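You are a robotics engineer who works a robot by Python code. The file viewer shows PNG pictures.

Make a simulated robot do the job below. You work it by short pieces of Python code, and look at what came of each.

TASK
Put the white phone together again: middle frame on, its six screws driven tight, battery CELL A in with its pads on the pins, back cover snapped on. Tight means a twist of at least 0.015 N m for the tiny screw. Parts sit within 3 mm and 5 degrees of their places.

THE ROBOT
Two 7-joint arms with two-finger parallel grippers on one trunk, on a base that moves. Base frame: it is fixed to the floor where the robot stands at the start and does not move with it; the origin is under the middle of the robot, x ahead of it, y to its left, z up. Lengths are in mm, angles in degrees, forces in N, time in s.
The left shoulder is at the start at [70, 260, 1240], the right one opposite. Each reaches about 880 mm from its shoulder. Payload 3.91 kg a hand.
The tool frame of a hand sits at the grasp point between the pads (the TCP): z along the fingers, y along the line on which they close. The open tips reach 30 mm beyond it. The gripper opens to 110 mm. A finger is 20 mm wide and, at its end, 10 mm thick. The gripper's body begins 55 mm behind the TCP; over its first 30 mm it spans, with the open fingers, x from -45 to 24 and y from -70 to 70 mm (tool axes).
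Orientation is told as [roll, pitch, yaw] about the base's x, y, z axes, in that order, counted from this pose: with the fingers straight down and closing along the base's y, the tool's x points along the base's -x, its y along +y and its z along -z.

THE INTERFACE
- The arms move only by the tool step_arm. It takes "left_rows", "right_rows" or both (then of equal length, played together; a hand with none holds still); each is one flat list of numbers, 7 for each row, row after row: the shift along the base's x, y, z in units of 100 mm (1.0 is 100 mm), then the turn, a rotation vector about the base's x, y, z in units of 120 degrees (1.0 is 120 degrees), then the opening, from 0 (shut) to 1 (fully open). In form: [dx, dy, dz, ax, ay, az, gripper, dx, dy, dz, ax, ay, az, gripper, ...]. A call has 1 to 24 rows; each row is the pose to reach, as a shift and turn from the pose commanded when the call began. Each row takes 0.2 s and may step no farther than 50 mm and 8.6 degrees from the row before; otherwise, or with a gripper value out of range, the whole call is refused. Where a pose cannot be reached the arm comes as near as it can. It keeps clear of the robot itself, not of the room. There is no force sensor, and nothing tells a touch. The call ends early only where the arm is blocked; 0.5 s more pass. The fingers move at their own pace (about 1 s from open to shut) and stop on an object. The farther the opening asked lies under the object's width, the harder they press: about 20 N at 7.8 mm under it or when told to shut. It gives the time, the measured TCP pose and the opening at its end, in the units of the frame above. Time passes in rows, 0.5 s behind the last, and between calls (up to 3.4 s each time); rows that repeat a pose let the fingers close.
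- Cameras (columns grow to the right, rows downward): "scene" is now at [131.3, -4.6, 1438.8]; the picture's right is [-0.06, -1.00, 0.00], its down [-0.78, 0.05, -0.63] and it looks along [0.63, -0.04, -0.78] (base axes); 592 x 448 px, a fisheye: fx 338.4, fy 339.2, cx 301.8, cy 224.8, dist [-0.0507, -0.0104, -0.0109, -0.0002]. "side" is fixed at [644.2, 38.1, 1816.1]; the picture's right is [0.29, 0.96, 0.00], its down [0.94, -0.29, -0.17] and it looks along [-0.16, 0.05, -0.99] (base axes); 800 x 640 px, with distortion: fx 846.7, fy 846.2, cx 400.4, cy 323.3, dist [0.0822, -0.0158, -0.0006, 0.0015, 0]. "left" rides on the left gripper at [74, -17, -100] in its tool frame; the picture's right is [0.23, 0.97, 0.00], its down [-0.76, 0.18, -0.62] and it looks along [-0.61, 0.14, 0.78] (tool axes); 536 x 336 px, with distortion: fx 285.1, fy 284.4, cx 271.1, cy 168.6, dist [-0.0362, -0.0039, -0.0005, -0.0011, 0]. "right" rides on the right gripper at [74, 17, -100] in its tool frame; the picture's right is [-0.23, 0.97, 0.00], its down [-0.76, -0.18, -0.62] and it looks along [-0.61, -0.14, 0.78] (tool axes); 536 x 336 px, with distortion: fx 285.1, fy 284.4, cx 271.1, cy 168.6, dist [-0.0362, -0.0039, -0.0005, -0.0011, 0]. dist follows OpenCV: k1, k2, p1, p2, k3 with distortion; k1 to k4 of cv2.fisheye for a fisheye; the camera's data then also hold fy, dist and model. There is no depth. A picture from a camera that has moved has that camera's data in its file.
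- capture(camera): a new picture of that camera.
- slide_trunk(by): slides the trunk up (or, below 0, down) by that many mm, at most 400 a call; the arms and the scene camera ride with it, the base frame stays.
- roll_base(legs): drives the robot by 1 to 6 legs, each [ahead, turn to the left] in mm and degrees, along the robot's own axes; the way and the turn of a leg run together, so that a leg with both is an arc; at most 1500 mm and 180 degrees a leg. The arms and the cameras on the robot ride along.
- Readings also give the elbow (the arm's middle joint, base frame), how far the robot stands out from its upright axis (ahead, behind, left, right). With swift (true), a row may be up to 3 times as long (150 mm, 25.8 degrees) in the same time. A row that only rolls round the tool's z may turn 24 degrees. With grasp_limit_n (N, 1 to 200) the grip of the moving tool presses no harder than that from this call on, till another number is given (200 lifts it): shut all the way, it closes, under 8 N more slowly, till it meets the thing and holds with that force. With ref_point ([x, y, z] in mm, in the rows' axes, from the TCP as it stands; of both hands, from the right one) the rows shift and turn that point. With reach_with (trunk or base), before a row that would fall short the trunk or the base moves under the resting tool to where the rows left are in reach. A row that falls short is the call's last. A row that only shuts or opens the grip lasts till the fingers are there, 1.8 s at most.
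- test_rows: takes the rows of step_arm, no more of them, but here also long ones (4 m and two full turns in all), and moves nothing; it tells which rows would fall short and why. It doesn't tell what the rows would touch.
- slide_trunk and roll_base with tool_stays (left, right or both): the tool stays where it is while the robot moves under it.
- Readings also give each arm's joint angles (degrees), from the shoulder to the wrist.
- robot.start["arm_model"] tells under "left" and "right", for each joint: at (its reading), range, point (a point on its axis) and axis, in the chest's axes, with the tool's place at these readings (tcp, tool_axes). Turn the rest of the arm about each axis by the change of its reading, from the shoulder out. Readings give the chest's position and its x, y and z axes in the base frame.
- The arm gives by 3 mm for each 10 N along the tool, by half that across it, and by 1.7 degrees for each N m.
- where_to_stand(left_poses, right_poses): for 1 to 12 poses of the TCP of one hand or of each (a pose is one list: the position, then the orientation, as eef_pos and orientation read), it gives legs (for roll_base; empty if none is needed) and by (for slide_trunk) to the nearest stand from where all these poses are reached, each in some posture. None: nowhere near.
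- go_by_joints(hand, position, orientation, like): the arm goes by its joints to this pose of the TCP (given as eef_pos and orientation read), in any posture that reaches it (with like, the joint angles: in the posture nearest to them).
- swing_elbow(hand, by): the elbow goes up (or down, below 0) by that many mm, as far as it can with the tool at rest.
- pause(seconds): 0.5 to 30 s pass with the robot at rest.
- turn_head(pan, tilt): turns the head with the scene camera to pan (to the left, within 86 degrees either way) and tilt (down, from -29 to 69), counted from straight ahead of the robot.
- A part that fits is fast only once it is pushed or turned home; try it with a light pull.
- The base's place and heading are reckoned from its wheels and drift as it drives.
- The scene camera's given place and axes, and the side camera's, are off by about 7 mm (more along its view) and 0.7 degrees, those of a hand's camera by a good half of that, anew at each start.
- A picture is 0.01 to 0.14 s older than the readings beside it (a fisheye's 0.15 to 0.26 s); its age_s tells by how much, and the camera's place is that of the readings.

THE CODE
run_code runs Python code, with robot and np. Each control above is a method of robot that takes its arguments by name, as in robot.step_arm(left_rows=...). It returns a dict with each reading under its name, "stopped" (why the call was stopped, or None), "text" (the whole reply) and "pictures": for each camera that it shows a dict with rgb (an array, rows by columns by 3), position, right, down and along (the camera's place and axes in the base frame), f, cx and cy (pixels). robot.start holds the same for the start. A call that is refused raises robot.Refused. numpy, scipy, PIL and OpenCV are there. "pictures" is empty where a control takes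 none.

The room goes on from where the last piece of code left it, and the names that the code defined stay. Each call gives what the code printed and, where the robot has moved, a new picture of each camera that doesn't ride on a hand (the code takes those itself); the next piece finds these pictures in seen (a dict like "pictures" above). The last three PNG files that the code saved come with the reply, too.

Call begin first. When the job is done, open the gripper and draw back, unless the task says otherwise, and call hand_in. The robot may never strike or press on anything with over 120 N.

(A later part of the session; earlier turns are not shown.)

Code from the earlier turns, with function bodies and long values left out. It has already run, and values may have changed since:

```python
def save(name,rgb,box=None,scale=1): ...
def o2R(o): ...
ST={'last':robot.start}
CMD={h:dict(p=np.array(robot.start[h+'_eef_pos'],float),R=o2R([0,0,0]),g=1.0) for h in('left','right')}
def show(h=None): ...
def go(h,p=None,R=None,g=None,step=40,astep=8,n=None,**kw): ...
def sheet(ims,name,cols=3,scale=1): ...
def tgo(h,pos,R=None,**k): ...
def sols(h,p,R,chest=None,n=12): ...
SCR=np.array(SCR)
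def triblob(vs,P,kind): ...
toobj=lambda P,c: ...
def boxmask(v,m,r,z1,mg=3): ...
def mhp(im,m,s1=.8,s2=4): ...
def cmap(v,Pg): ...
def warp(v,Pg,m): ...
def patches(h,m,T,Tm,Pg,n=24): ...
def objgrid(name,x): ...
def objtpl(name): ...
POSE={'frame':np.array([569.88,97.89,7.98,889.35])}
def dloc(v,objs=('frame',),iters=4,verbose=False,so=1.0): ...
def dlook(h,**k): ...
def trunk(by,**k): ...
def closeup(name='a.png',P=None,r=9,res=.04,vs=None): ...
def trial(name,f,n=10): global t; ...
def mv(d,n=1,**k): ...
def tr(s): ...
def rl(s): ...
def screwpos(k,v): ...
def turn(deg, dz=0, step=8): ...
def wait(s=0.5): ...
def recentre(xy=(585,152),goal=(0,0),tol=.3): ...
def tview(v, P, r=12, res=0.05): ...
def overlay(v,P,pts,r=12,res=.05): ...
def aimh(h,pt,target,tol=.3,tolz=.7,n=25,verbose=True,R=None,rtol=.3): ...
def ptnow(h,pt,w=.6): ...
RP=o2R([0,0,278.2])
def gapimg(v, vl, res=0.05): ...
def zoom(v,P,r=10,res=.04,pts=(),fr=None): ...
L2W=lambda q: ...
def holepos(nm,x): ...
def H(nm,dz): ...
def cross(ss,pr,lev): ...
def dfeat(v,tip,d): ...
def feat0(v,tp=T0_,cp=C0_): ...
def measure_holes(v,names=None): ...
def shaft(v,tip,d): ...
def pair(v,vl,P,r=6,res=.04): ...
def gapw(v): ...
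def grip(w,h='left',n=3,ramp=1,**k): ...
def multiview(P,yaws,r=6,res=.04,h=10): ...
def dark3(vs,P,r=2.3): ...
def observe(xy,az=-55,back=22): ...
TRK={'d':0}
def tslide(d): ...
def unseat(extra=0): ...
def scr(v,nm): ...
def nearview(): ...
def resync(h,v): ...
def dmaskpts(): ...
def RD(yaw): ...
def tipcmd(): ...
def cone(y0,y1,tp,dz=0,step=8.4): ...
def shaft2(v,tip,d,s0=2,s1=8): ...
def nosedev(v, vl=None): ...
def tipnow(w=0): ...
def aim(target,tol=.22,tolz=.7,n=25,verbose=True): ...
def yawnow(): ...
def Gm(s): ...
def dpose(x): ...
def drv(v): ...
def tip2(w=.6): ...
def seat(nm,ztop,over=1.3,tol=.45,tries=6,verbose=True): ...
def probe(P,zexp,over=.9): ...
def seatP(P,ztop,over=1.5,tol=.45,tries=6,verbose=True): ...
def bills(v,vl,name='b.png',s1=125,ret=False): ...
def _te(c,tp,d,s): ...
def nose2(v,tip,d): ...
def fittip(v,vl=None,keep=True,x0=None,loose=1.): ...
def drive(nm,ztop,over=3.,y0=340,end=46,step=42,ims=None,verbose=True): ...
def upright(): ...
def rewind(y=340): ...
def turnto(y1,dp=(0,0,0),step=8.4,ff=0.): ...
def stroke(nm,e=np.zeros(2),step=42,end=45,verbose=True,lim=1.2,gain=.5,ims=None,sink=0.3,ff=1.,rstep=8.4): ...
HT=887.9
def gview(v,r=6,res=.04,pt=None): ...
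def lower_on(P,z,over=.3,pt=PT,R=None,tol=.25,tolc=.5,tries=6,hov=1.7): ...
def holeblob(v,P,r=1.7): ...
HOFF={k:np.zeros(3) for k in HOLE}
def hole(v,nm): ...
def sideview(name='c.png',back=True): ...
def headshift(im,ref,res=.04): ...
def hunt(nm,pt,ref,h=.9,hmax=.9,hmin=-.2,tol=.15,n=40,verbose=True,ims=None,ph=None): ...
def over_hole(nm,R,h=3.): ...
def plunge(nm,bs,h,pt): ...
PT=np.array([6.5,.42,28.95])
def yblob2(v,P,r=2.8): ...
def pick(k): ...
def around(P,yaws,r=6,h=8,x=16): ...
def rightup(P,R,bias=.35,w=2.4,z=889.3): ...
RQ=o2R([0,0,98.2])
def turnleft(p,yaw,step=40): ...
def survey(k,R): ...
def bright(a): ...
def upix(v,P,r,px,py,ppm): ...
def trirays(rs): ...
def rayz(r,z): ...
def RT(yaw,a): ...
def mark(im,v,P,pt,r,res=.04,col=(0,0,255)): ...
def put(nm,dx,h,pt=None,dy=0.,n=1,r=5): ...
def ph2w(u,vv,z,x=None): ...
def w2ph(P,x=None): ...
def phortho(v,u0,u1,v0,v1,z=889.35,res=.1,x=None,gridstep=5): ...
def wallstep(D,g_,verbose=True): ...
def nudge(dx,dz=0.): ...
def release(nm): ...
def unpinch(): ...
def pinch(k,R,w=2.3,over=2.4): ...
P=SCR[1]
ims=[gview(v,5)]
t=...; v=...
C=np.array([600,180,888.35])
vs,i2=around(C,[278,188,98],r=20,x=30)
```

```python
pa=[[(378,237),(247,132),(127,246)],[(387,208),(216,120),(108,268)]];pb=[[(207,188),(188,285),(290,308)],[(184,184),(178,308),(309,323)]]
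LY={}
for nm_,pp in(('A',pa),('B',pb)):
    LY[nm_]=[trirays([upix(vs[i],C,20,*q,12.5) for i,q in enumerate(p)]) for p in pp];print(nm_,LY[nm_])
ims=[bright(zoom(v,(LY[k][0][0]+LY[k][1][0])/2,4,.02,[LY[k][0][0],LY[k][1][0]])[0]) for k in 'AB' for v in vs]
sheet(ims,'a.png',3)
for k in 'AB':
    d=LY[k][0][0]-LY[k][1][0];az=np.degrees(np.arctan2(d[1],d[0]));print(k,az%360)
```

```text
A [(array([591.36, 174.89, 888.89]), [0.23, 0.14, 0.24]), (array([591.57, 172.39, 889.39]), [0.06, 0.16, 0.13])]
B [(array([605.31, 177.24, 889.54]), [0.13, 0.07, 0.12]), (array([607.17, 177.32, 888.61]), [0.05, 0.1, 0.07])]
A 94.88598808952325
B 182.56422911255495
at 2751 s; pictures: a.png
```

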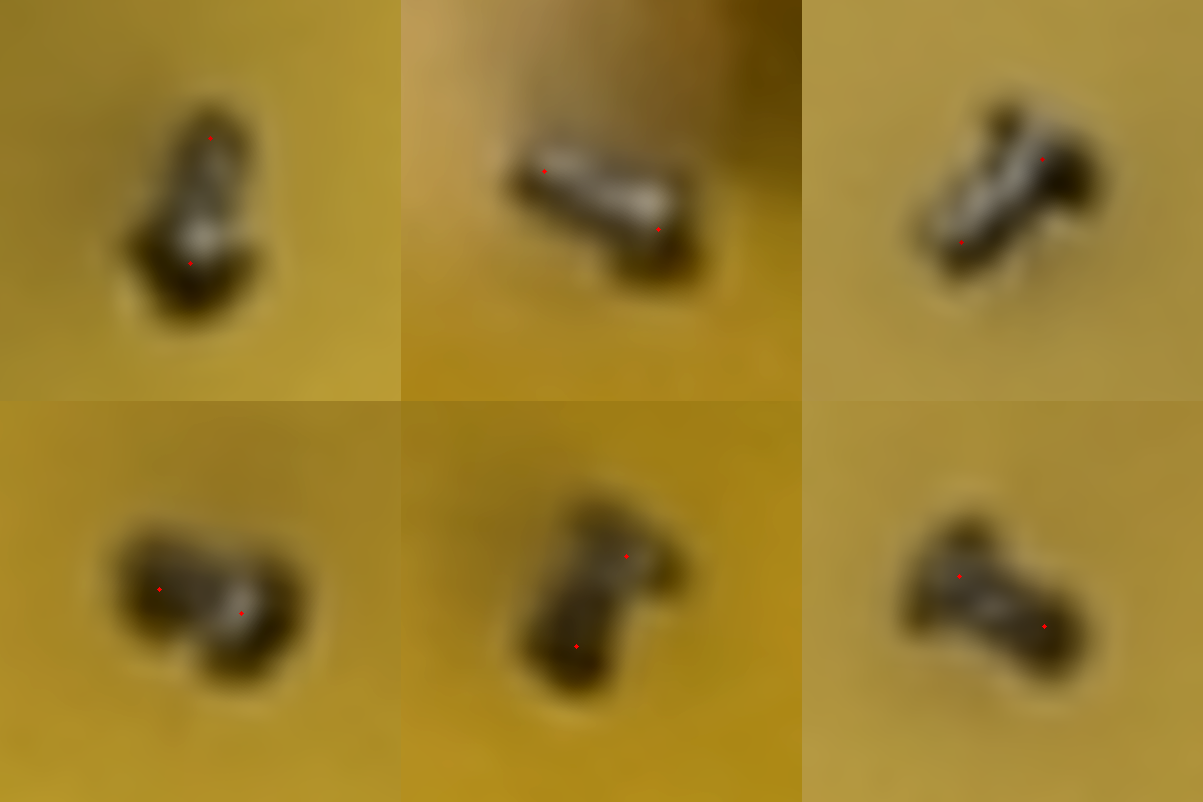

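```python
HB=np.array([605.15,177.25,889.55]);HA=np.array([591.35,175.0,888.95])
for lab,Hd,yw,a in(('B',HB,2.5,-40),('B',HB,2.5,-25),('B',HB,182.5,0),('A',HA,274,-40),('A',HA,94,0)):
    R=RT(yw,a);print(lab,yw,a);sols('left',Hd-R@[8.5,.4,28.2],R,n=25)
show('left')
```

```text
B 2.5 -40
    [ 33.  19. -70. 114.  -3. -94.  74.] elbow(chest) [ 280.  355. -302.] margin 21.0
    [ 29.  17. -61. 114. -21. -95.  84.] elbow(chest) [ 263.  342. -316.] margin 20.0
    [  90.   -8. -132.  110.  -73.  -49. -143.] elbow(chest) [441. 182. -24.] margin 11.0
B 2.5 -25
    [  92.    0. -125.  106.  -62.  -32. -164.] elbow(chest) [449. 237.  -6.] margin 8.0
    [  17.   -1.  -32.  109.  -23. -103.   54.] elbow(chest) [ 203.  240. -355.] margin 12.0
    [  24.    8.  -53.  109.   20. -103.   35.] elbow(chest) [ 243.  290. -336.] margin 12.0
    [  19.    3.  -39.  110.   -7. -103.   47.] elbow(chest) [ 215.  261. -351.] margin 12.0
B 182.5 0
    [  86.    7. -110.   91.  -69.   -5.   -5.] elbow(chest) [447. 276. -40.] margin 15.0
A 274 -40
    [ 63.  34. -86. 101. -46.  -5.  57.] elbow(chest) [ 365.  446. -150.] margin 38.0
    [ 50.  31. -65.  99. -62. -10.  51.] elbow(chest) [ 339.  432. -205.] margin 22.0
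A 94 0
    [  87.    7. -113.   94.  -67.   -4.  -92.] elbow(chest) [448. 279. -31.] margin 17.0
left t 2750.6 pos [596.4, 210.5, 925.6] ori [0.0, 0.3, 97.9] w 2.2 cmd [595.82 209.71 925.35] [-0.  0. 98.] J [96.1, 6.9, -126.8, 97.8, -53.1, 1.4, -84.7]
at 2751 s; pictures: none, as the robot has not moved
```

```python
LEFTS=[0]; v=survey(0,RQ)
ims=[]
for k in range(5):
    if k: unpinch()
    v,e,im=pinch(0,RQ,2.4,over=2.0); ims+=im; wd=ST['last']['left_width']
    if e[2]>-.2 and abs(e[1])<.35 and 2.45<wd<2.75: break
sheet([bright(a) for a in ims],'a.png',min(6,len(ims)),1.)
```

```text
0 [605.37 189.   888.35] [605.29 189.15 888.35] [605.04 189.15 888.35]
lowered [ 0.28 -0.14  0.06] 887.84
pinch 1.6 [ 0.5  -0.36 -0.92]
lowered [-0.1  -0.06  0.05] 887.85
pinch 2.5 [ 0.02 -0.38  0.06]
lowered [-0.7  -0.46  0.06] 887.84
lowered [ 0.12 -0.04  0.06] 887.84
pinch 2.5 [ 0.3  -0.23  0.07]
at 2799 s; pictures: scene, side, a.png
```

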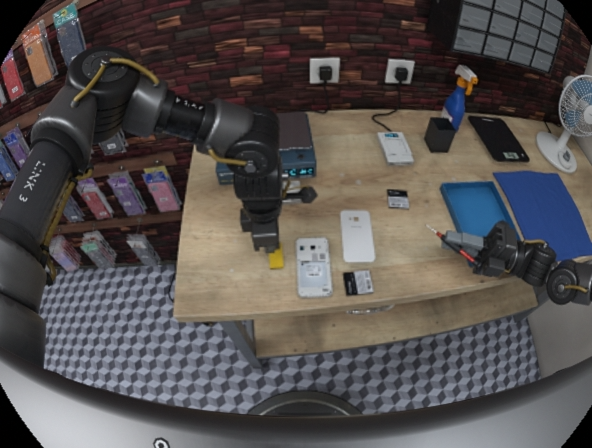

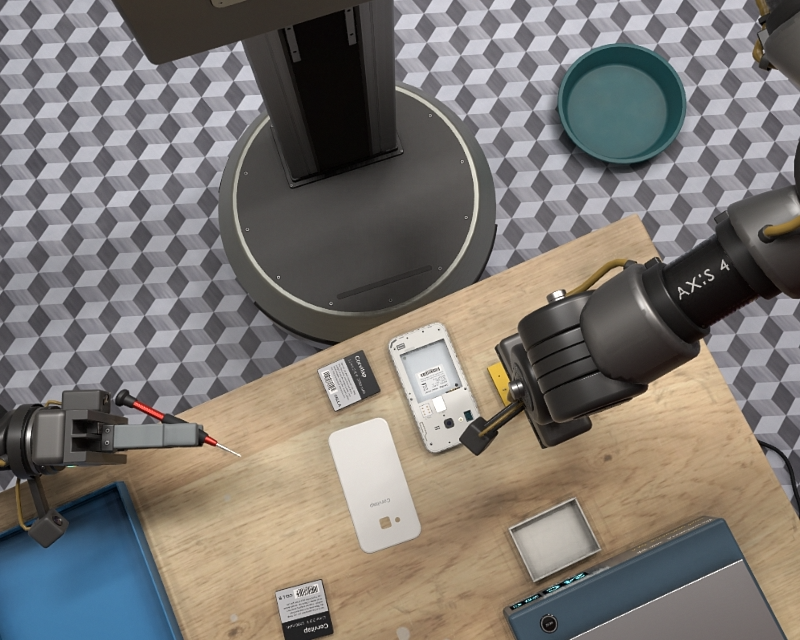

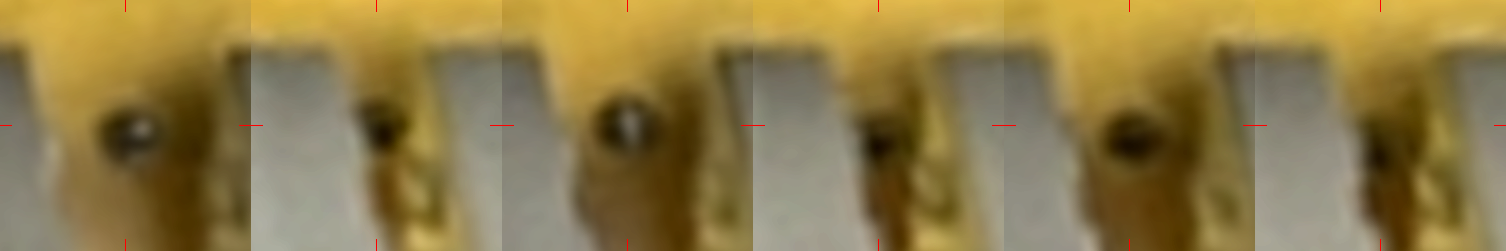

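```python
P=SCR[0];ims=[gview(v,5)]
for d in (2,1.5,3):
    tslide(d); v,t=ptnow('left',PT); print(v['R'].T@(t-np.r_[P[:2],HT]),ST['last']['left_width']); ims.append(gview(v,5))
sheet([bright(a) for a in ims],'a.png',len(ims),1.3)
```

```text
[ 0.44 -0.34  0.05] 2.6
[ 0.69 -0.47 -2.15] 2.6
[ 0.83 -0.58 -4.98] 2.6
at 2803 s; pictures: scene, side, a.png
```

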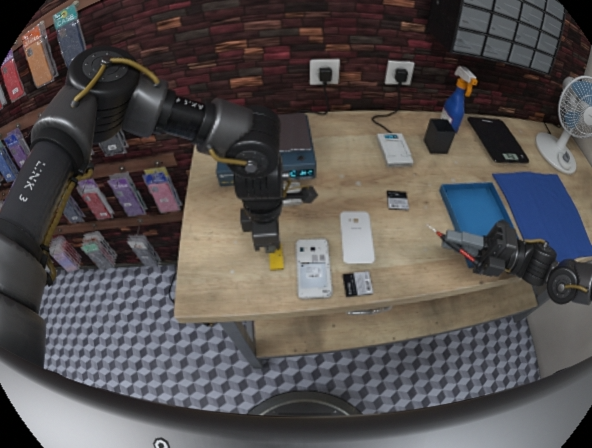

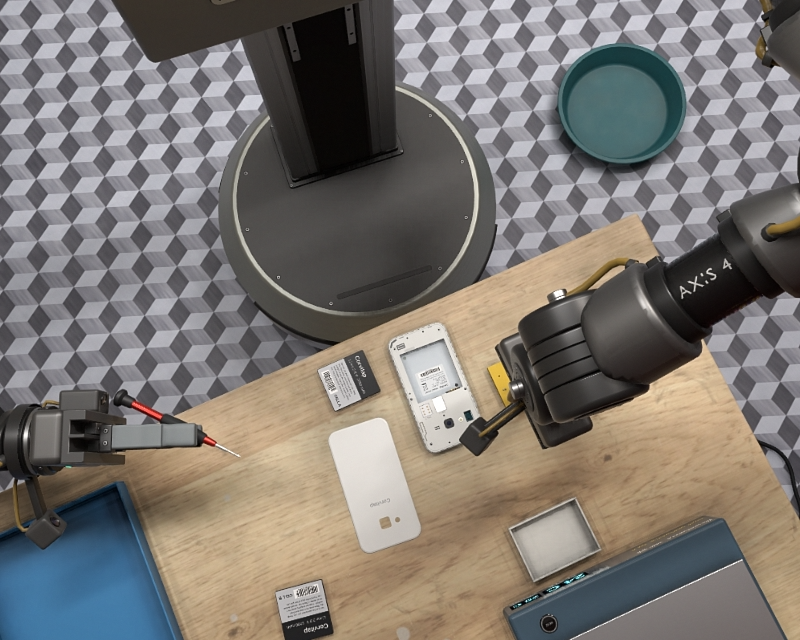

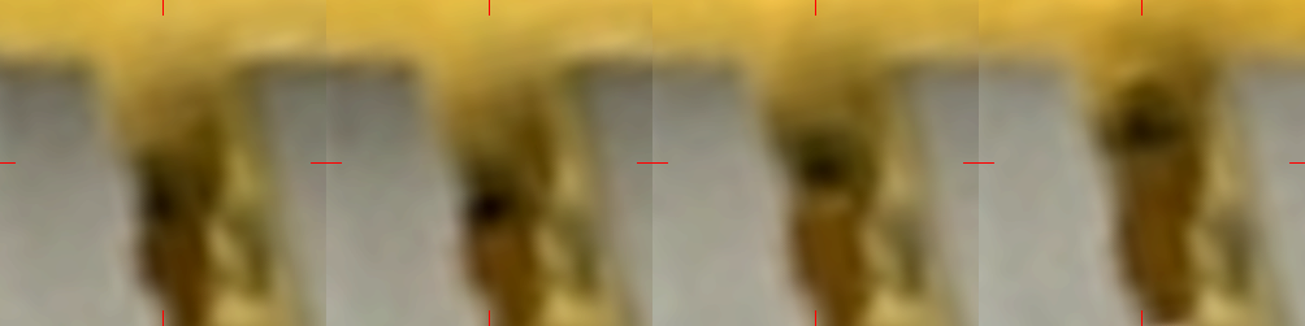

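```python
def trypick(k,R,w=2.3):
    ims=[]
    for j in range(5):
        unpinch()
        v,e,im=pinch(k,R,w,over=2.0); wd=ST['last']['left_width']
        if e[2]>-.2 and abs(e[1])<.45 and wd<2.75: break
    else: return v
    P=SCR[k];ims=im
    for d in (2,1.5,3):
        tslide(d); v,t=ptnow('left',PT); print(v['R'].T@(t-np.r_[P[:2],HT]),ST['last']['left_width']); ims.append(gview(v,5))
    sheet([bright(a) for a in ims],'a.png',len(ims),1.2); return v
v=trypick(0,RQ)
```

```text
lowered [0.12 0.07 0.06] 887.84
pinch 2.7 [ 0.47 -0.28  0.06]
[0.66 0.32 0.04] 2.7
[ 0.5   0.18 -1.12] 2.7
[ 0.41  0.04 -4.52] 2.7
at 2816 s; pictures: scene, side, a.png
```

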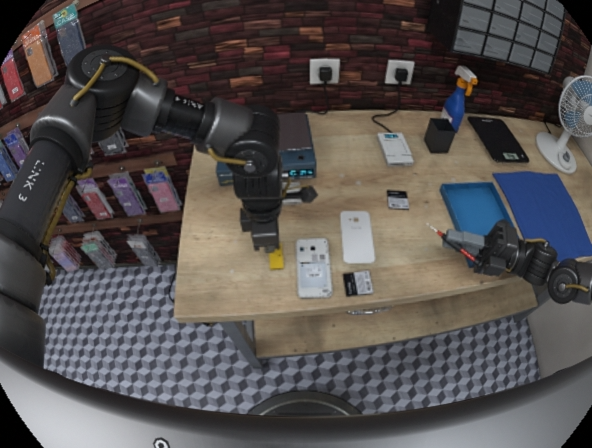

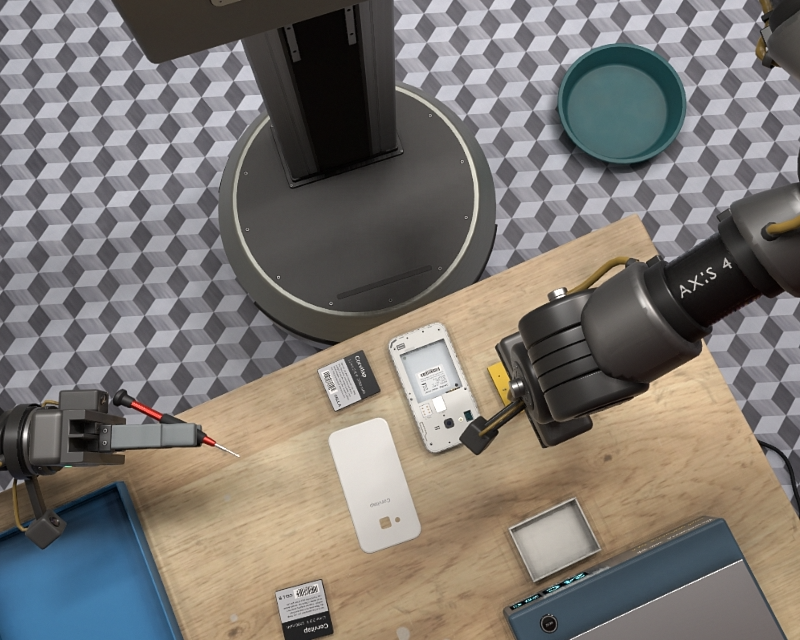

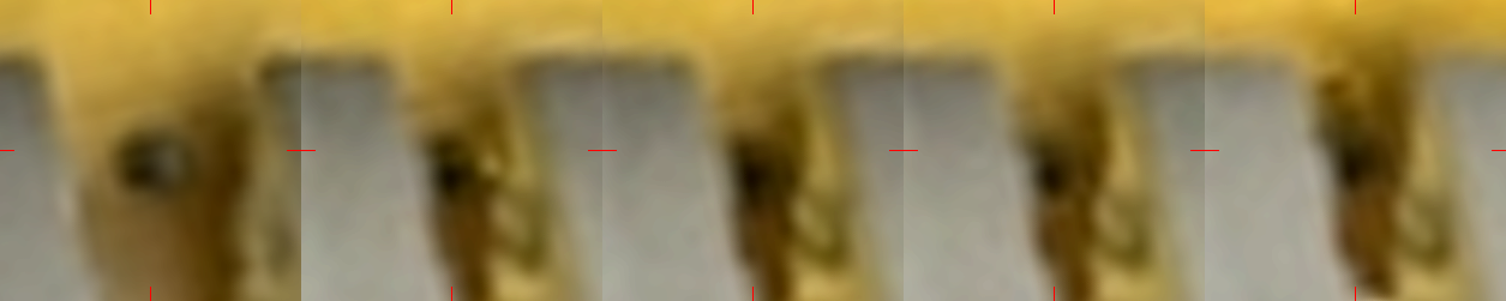

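```python
PH=np.array([6.2,.3,28.7]); vl,vr=sideview()
```

```text
at 2827 s; pictures: scene, side, c.png
```

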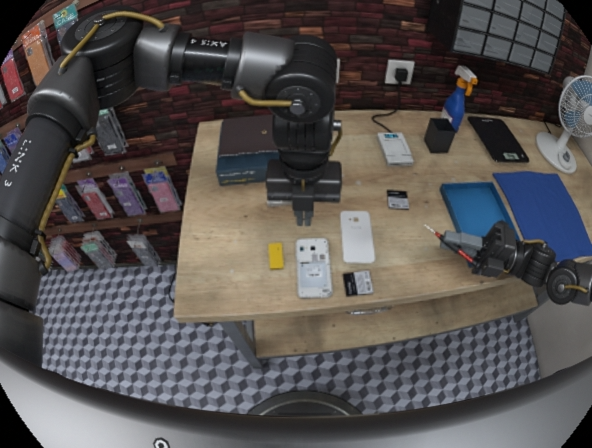

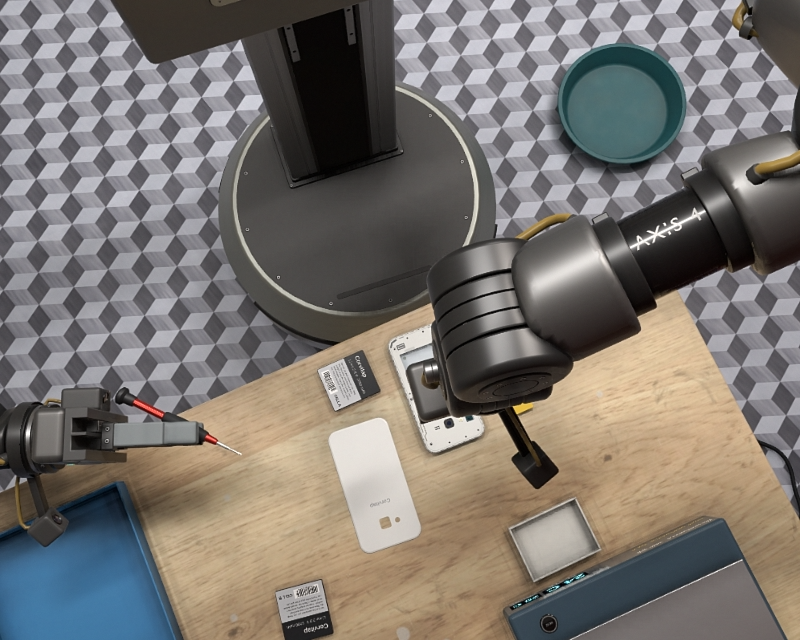

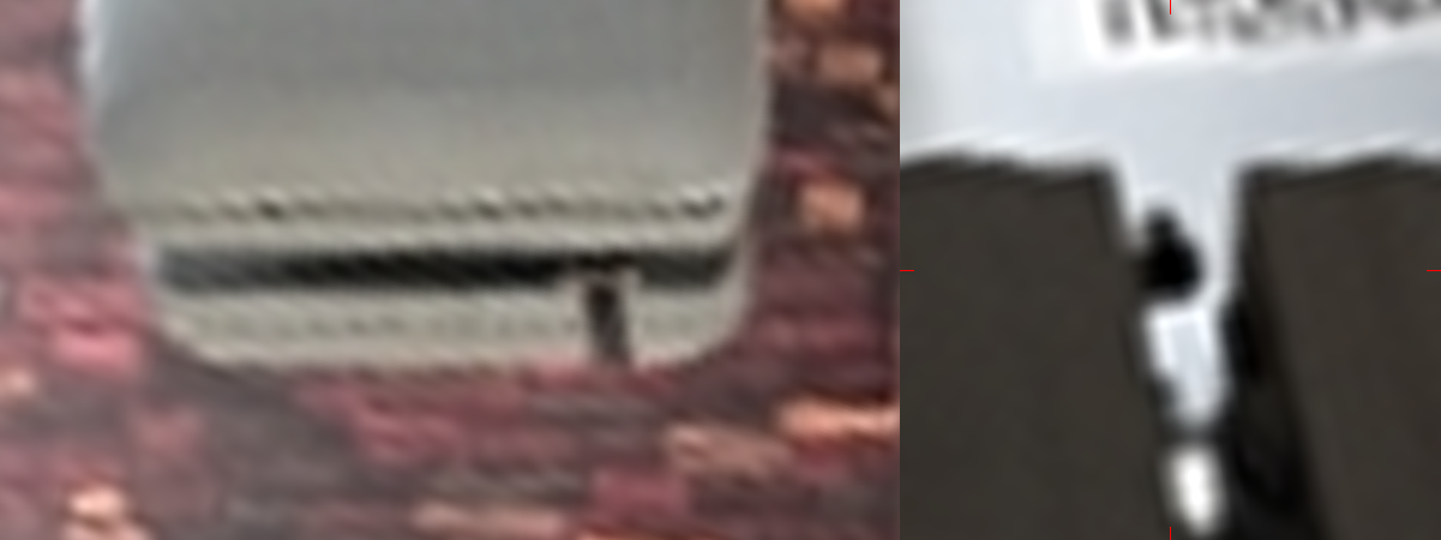

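```python
PH=np.array([6.3,.3,28.7]);PS=np.array([6.9,.3,32.2]);RM=o2R([0,0,90+POSE['frame'][2]])
HOFF['TL']=RM@[.15,0,0]
v,t=over_hole('TL',RM); ref=gview(v,4,.04,PH); ims=[];print(hole(v,'TL'),holeblob(v,hole(v,'TL')),v['cnt'],v['obj']['frame'])
v,t,log,bs=hunt('TL',PS,ref,h=.9,hmax=.7,tol=.3,ims=ims,n=25); sheet([bright(a) for a in ims[-16:]],'a.png',8); print(v['obj']['frame'])
```

```text
aim left 1 [624.88 133.2  896.13] err [ 0.77  0.14 -0.59] [-0.06  0.03 -0.16]
aim left 5 [625.77 133.02 891.44] err [-0.12  0.3   0.1 ] [0. 0. 0.]
[625.65 133.32 888.54] (array([625.24, 133.69, 888.54]), np.float64(1.503843023255814)) [97, 42] [567.69 102.18   4.8  889.35]
[[ 0.3  -0.07  2.85  0.    0.    1.  ]
 [-0.35  0.67  1.45  0.    0.04  1.  ]
 [ 0.18  0.34  1.18  0.    0.    1.  ]
 [ 0.46 -0.7   0.96 -0.04  0.04  1.  ]
 [ 0.62  0.07  1.85  0.    0.    0.99]
 [-0.18 -0.11  0.65 -0.28  0.56  0.93]]
[567.68 102.2    4.78 889.35]
at 2845 s; pictures: scene, side, a.png
```

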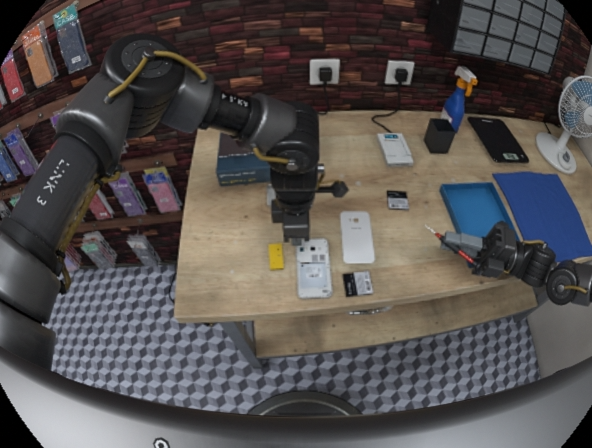

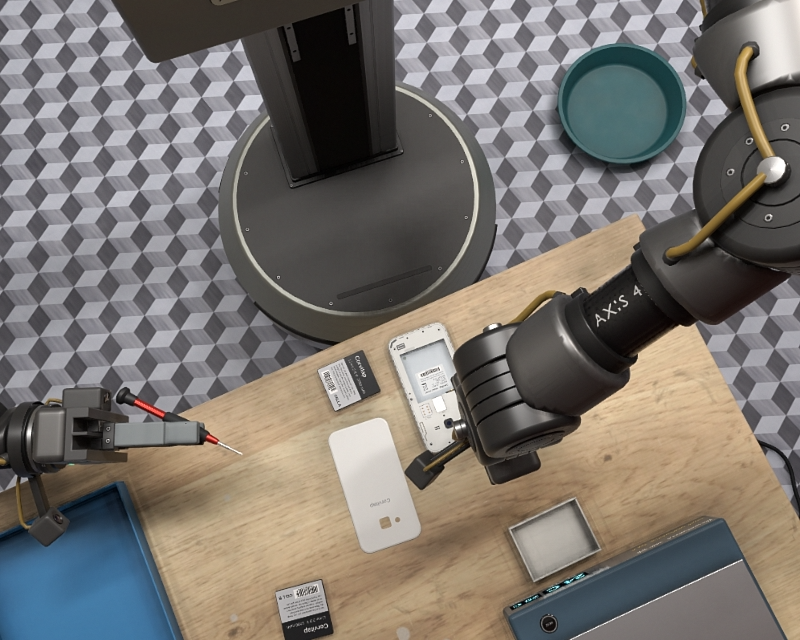

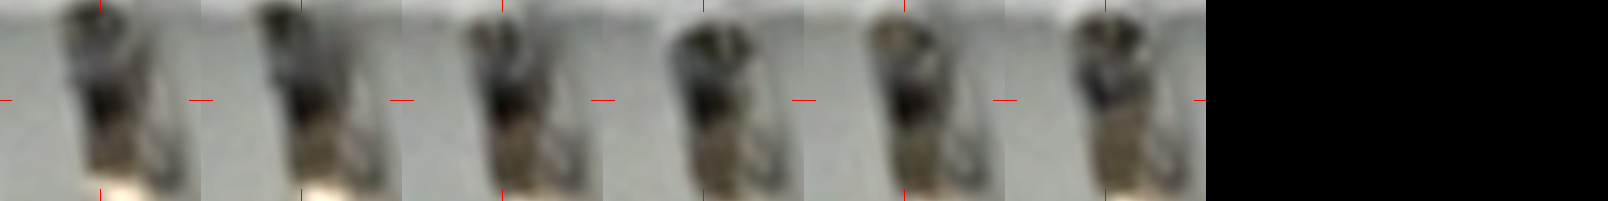

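```python
PH=PH+[.7,0,0];PS=np.array([7.0,.3,32.2]); ims=[bright(gview(v,5,.04,PH))]
b=np.median(bs,0)-v['R']@[.1,0,0]
go('left',hole(v,'TL')+[0,0,-1.4]+b,n=1); v,t=ptnow('left',PS)
print(v['R'].T@(t-hole(v,'TL'))*[1,1,-1],v['obj']['frame'],ST['last']['left_width'])
ims.append(mark(bright(gview(v,5,.04,PH)),v,np.r_[hole(v,'TL')[:2],890.2],PH,5)); sheet(ims,'a.png',2,1.6)
```

```text
[ 0.17 -0.25 -1.49] [567.67 102.18   4.78 889.35] 2.7
at 2846 s; pictures: scene, side, a.png
```

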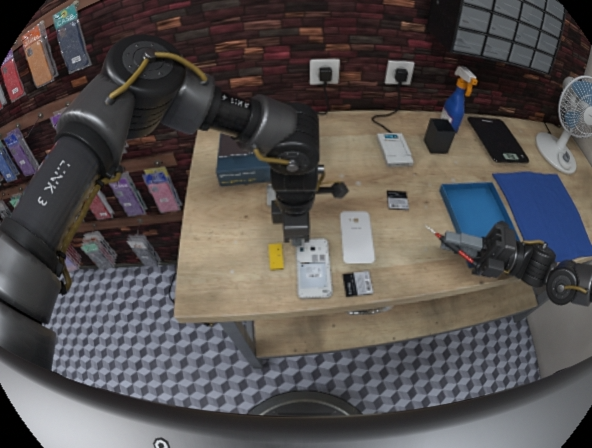

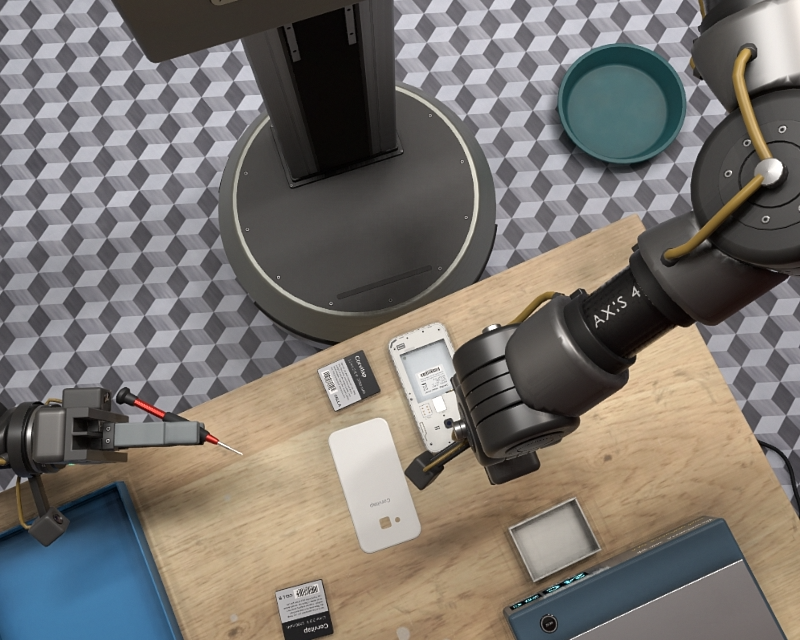

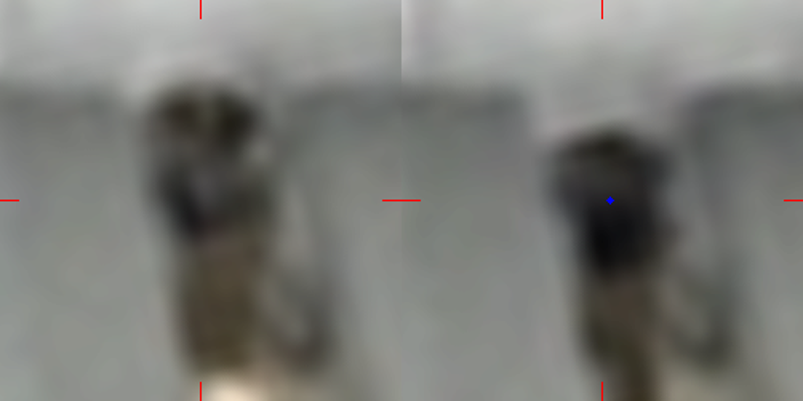

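```python
go('left',CMD['left']['p']+[0,0,3],step=1.5); v,t=ptnow('left',PS); ims=[bright(gview(v,5,.04,PH))]; print(ST['last']['left_width'])
go('left',CMD['left']['p']+[0,0,5]-RM[:,0]*6,step=3); v,t=ptnow('left',PS); ims.append(bright(gview(v,5,.04,PH)))
sheet(ims,'a.png',2,1.6)
save('b.png',np.hstack([phortho(v,55.4,65.4,21.3,31.3,z=zz,res=.02,gridstep=0) for zz in(889.35,888.54)]))
vl,vr=sideview()
```

```text
2.7
at 2862 s; pictures: scene, side, a.png, b.png, c.png
```

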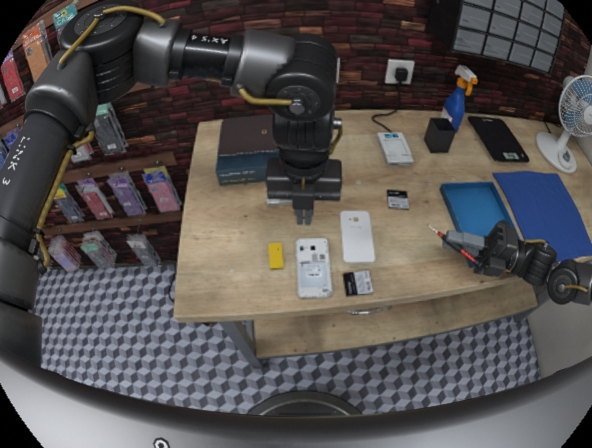

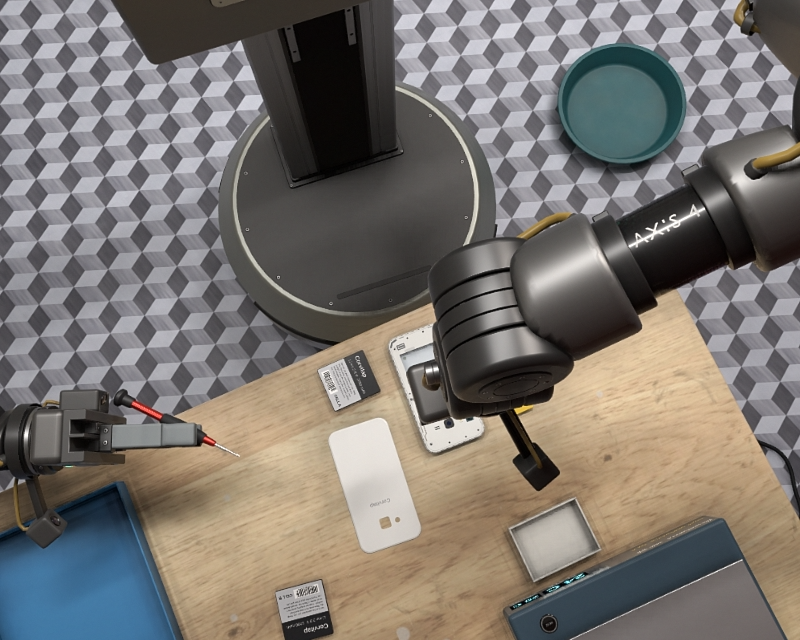

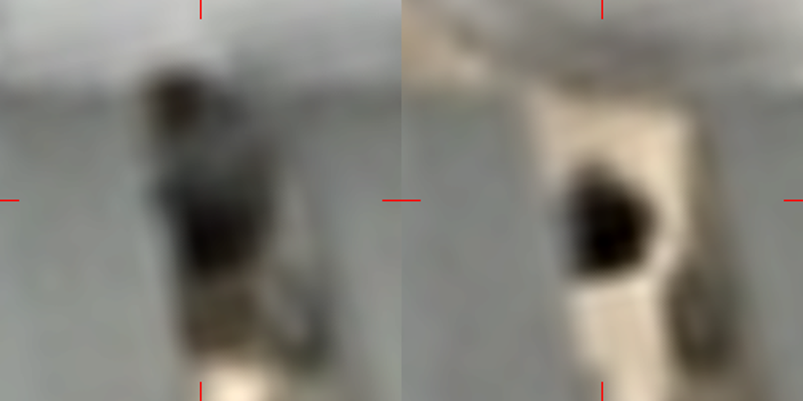

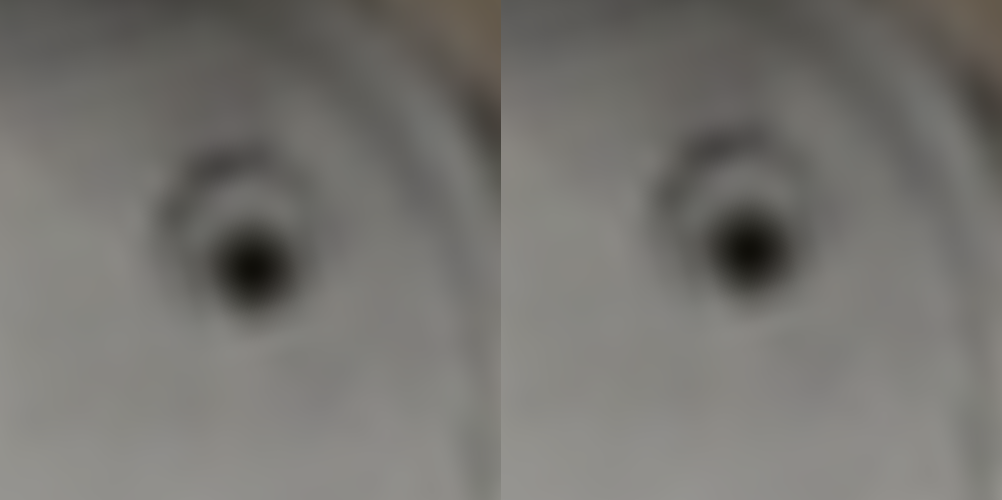

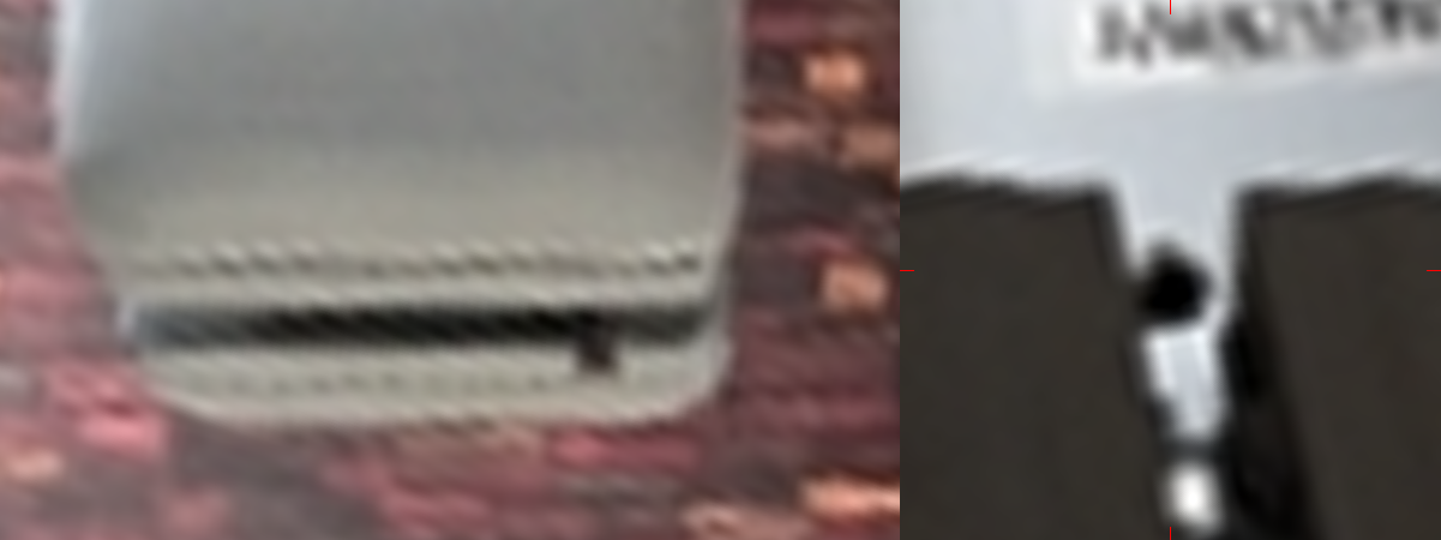

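```python
PH=np.array([7.2,.35,26.95]);PS=np.array([7.2,.35,30.5])
HOFF['TL']=RM@[.25,0,0]
v,t=over_hole('TL',RM); ref=gview(v,4,.04,PH); ims=[]
v,t,log,bs=hunt('TL',PS,ref,h=.5,hmax=.35,hmin=-.7,tol=.2,ims=ims,n=30); sheet([bright(a) for a in ims[-16:]],'a.png',8); print(v['obj']['frame'])
```

```text
aim left 2 [625.83 134.01 896.1 ] err [-0.12 -0.82 -0.56] [0.11 0.37 0.06]
aim left 1 [625.92 133.01 891.47] err [-0.21  0.17  0.07] [0. 0. 0.]
[[ 0.14 -0.26  3.    0.    0.    1.  ]
 [ 0.51  1.03  0.8   0.2  -0.16  0.82]
 [-0.15 -0.16  0.85  0.16 -1.4   0.85]]
[568.2  102.45   4.58 889.35]
at 2873 s; pictures: scene, side, a.png
```

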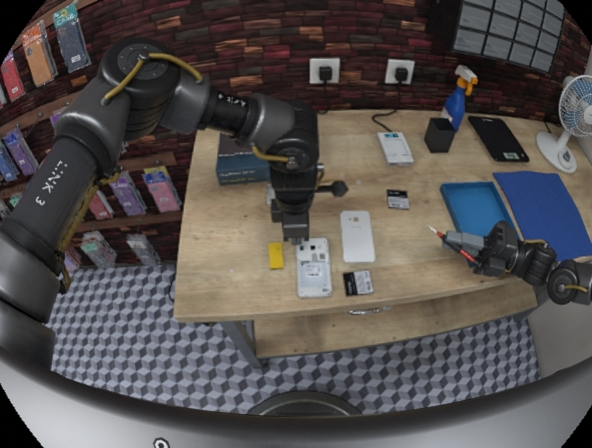

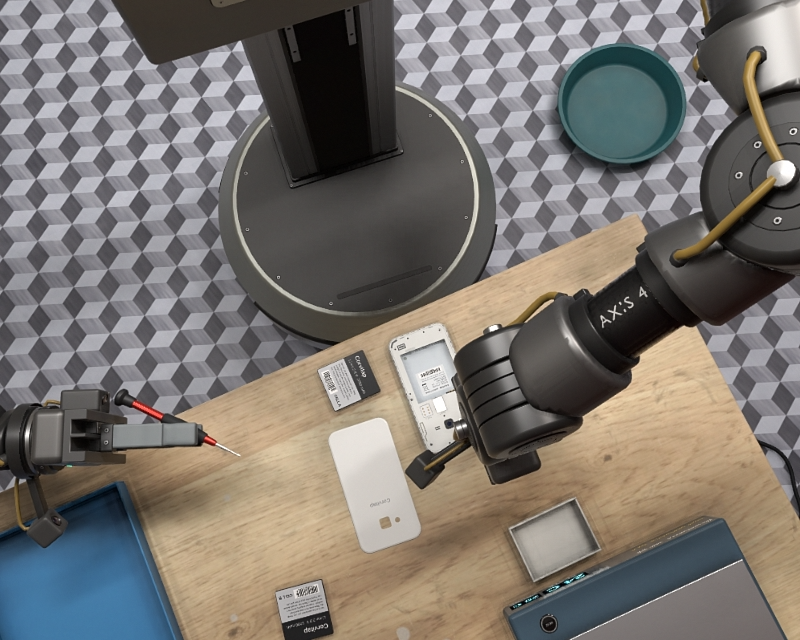

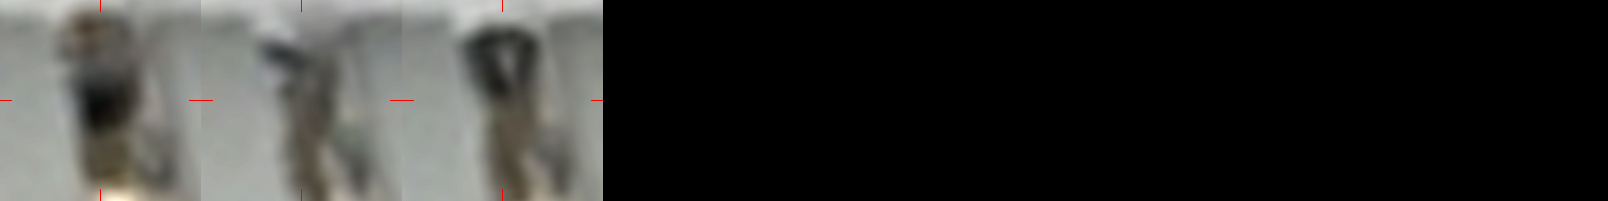

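```python
print(ST['last']['left_width']); POSE['frame']=v['obj']['frame'].copy(); release('TL')
vs,i2=around(holepos('TL',POSE['frame'])+[0,0,.6],[95,185,275],r=5,x=18); sheet([bright(a) for a in i2],'b.png',3,1.2)
```

```text
2.2
6.2
[568.19 102.46   4.52 889.35]
at 2886 s; pictures: scene, side, a.png, b.png
```

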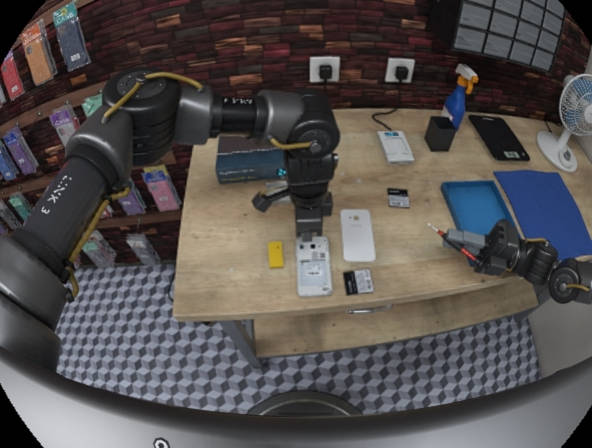

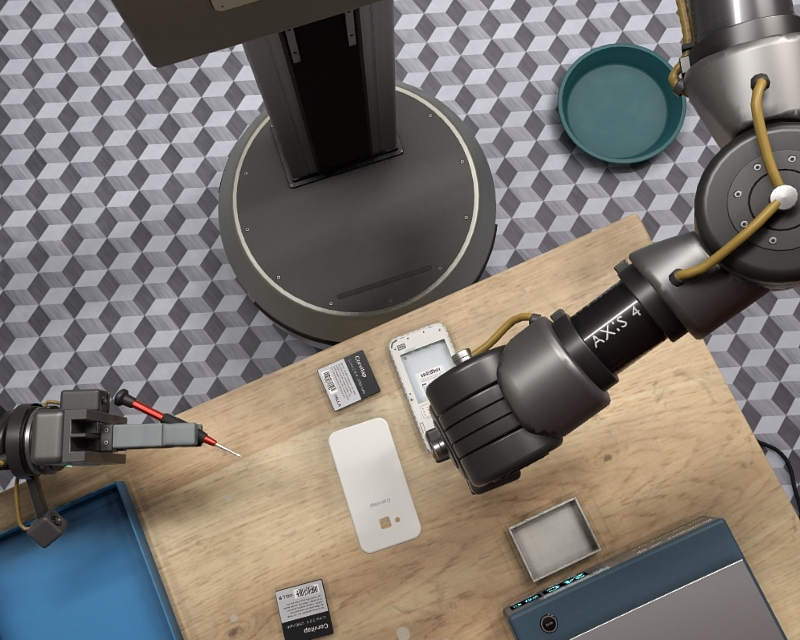

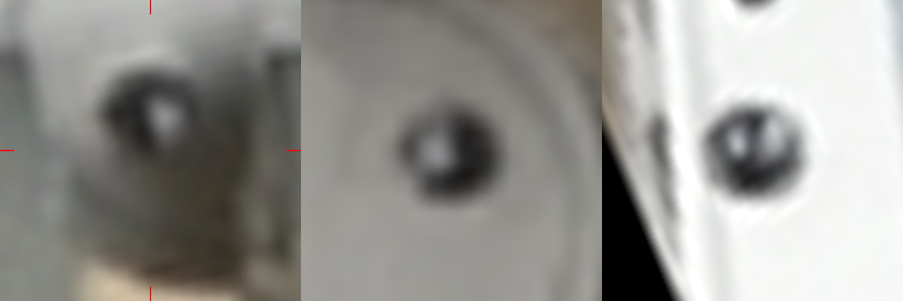

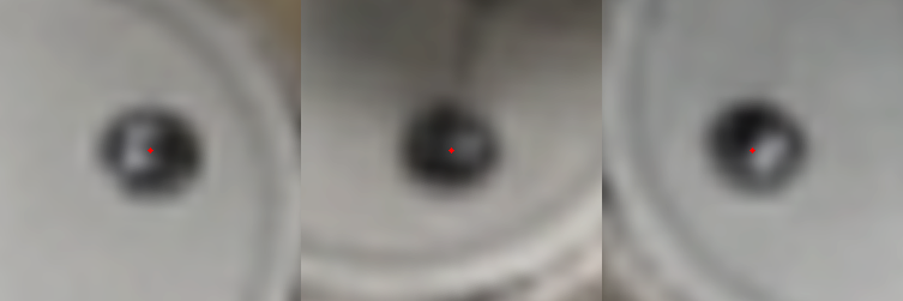

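```python
go('left',np.r_[CMD['left']['p'][:2],935])
vs,i2=around(C,[278,188,98],r=20,x=30)
ims=[bright(zoom(v,Q_,4,.02,[Q_])[0]) for Q_ in (HA,HB) for v in vs]
sheet(ims,'a.png',3)
```

```text
at 2894 s; pictures: scene, side, a.png
```

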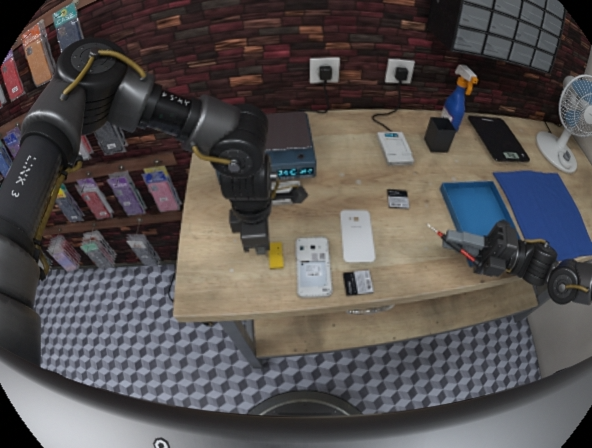

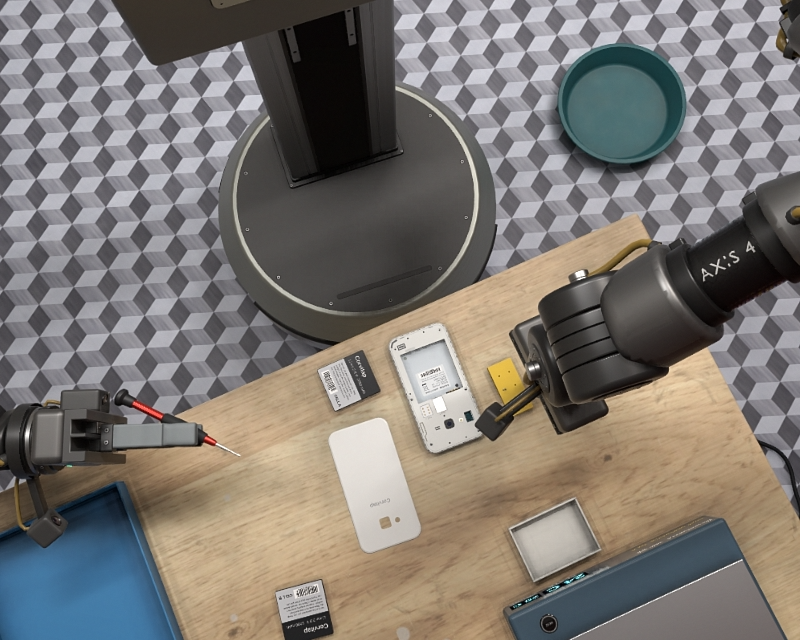

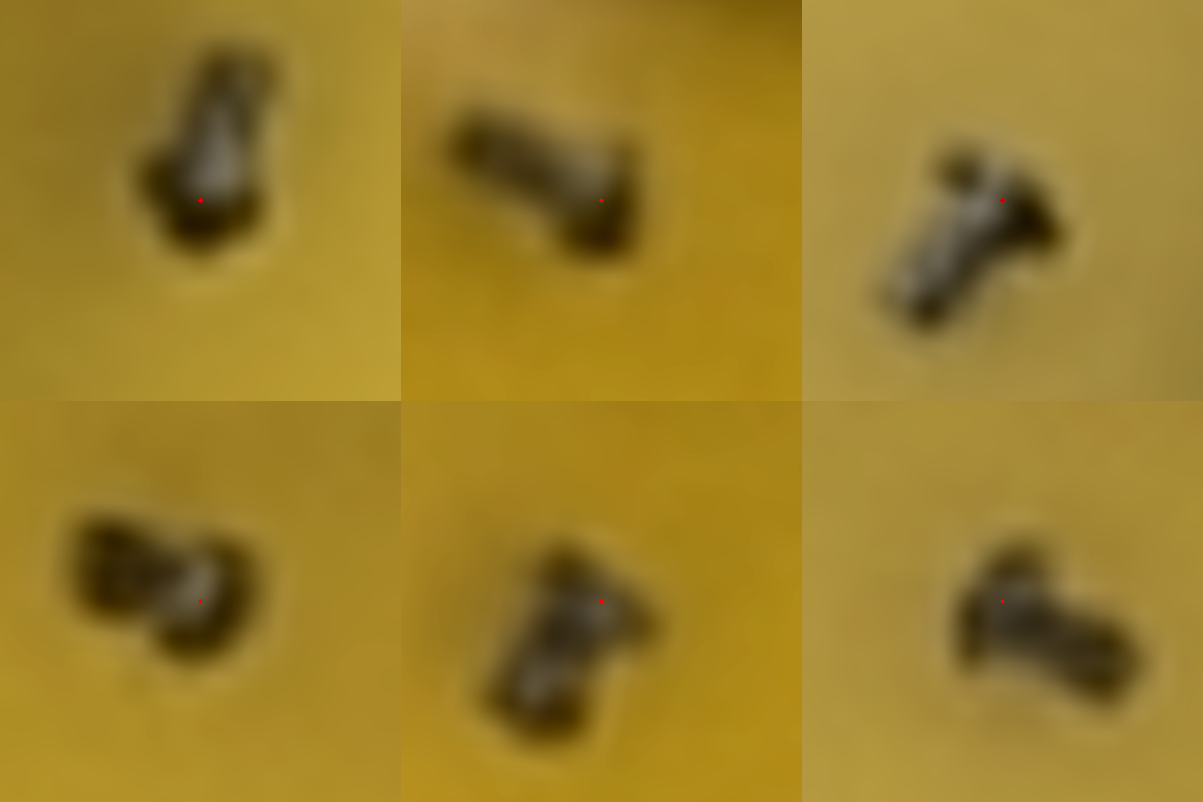

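```python
def t3(Q_,pp): return trirays([upix(vs[i],Q_,4,*q,50) for i,q in enumerate(pp)])
hb,tb=t3(HB,[(205,200),(200,198),(197,203)]),t3(HB,[(108,168),(138,298),(300,265)]);ha,ta=t3(HA,[(200,197),(203,200),(202,200)]),t3(HA,[(232,68),(70,143),(118,305)])
print(hb,tb,ha,ta); HB=hb[0];HA=ha[0];dB=tb[0]-HB;dA=ta[0]-HA
print('B yaw',np.degrees(np.arctan2(dB[1],dB[0])),'incl',np.degrees(np.arctan2(-dB[2],np.hypot(*dB[:2]))),'A yaw',np.degrees(np.arctan2(dA[1],dA[0]))%360,np.degrees(np.arctan2(-dA[2],np.hypot(*dA[:2]))))
ywB=np.degrees(np.arctan2(dB[1],dB[0]));RB_=RT(ywB,-40);XC=np.array([10.3,.42,29.0])
def headpt(Hd,al,d):
    a=((Hd[2]-HT)-d*np.cos(np.radians(al)))/np.sin(np.radians(al)); return XC-[a,0,d]
PH2=headpt(HB,40,.85);print(PH2)
grip(6.0,'left',n=4)
print(tgo('left',HB+[0,0,40]-RT(50,-20)@PH2,RT(50,-20)), tgo('left',HB+[0,0,18]-RB_@PH2,RB_)); show('left')
v,t=aimh('left',PH2,HB+[0,0,7],tol=.8,tolz=1,R=RB_,rtol=.5,n=5); print(v['cnt'],v['sd'][:3])
save('a.png',mark(bright(gview(v,9,.03,PH2)),v,HB,PH2,9,.03)); save('b.png',v['rgb'],None,1.6)
```

```text
(array([605.1 , 177.19, 889.46]), [0.02, 0.02, 0.02]) (array([607.33, 177.24, 888.31]), [0.02, 0.09, 0.08]) (array([591.37, 175.02, 889.04]), [0.05, 0.06, 0.03]) (array([591.62, 172.19, 889.1 ]), [0.05, 0.05, 0.04])
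B yaw 1.2511344440438292 incl 27.274358674050962 A yaw 275.00228146051234 -1.2291917766086273
[ 8.88  0.42 28.15]
True True
left t 2899.1 pos [592.9, 176.3, 935.8] ori [0.0, -39.8, 1.2] w 6.2 cmd [593.82 176.52 934.74] [  0.   -40.     1.25] J [94.9, -10.5, -134.9, 113.9, -69.9, -46.4, -140.7]
aim left 4 [605.25 177.64 897.06] err [-0.16 -0.45 -0.6 ] [ 0.03 -0.07 -0.1 ]
[220, 25] [0.04 0.04 0.03]
at 2905 s; pictures: scene, side, a.png, b.png
```

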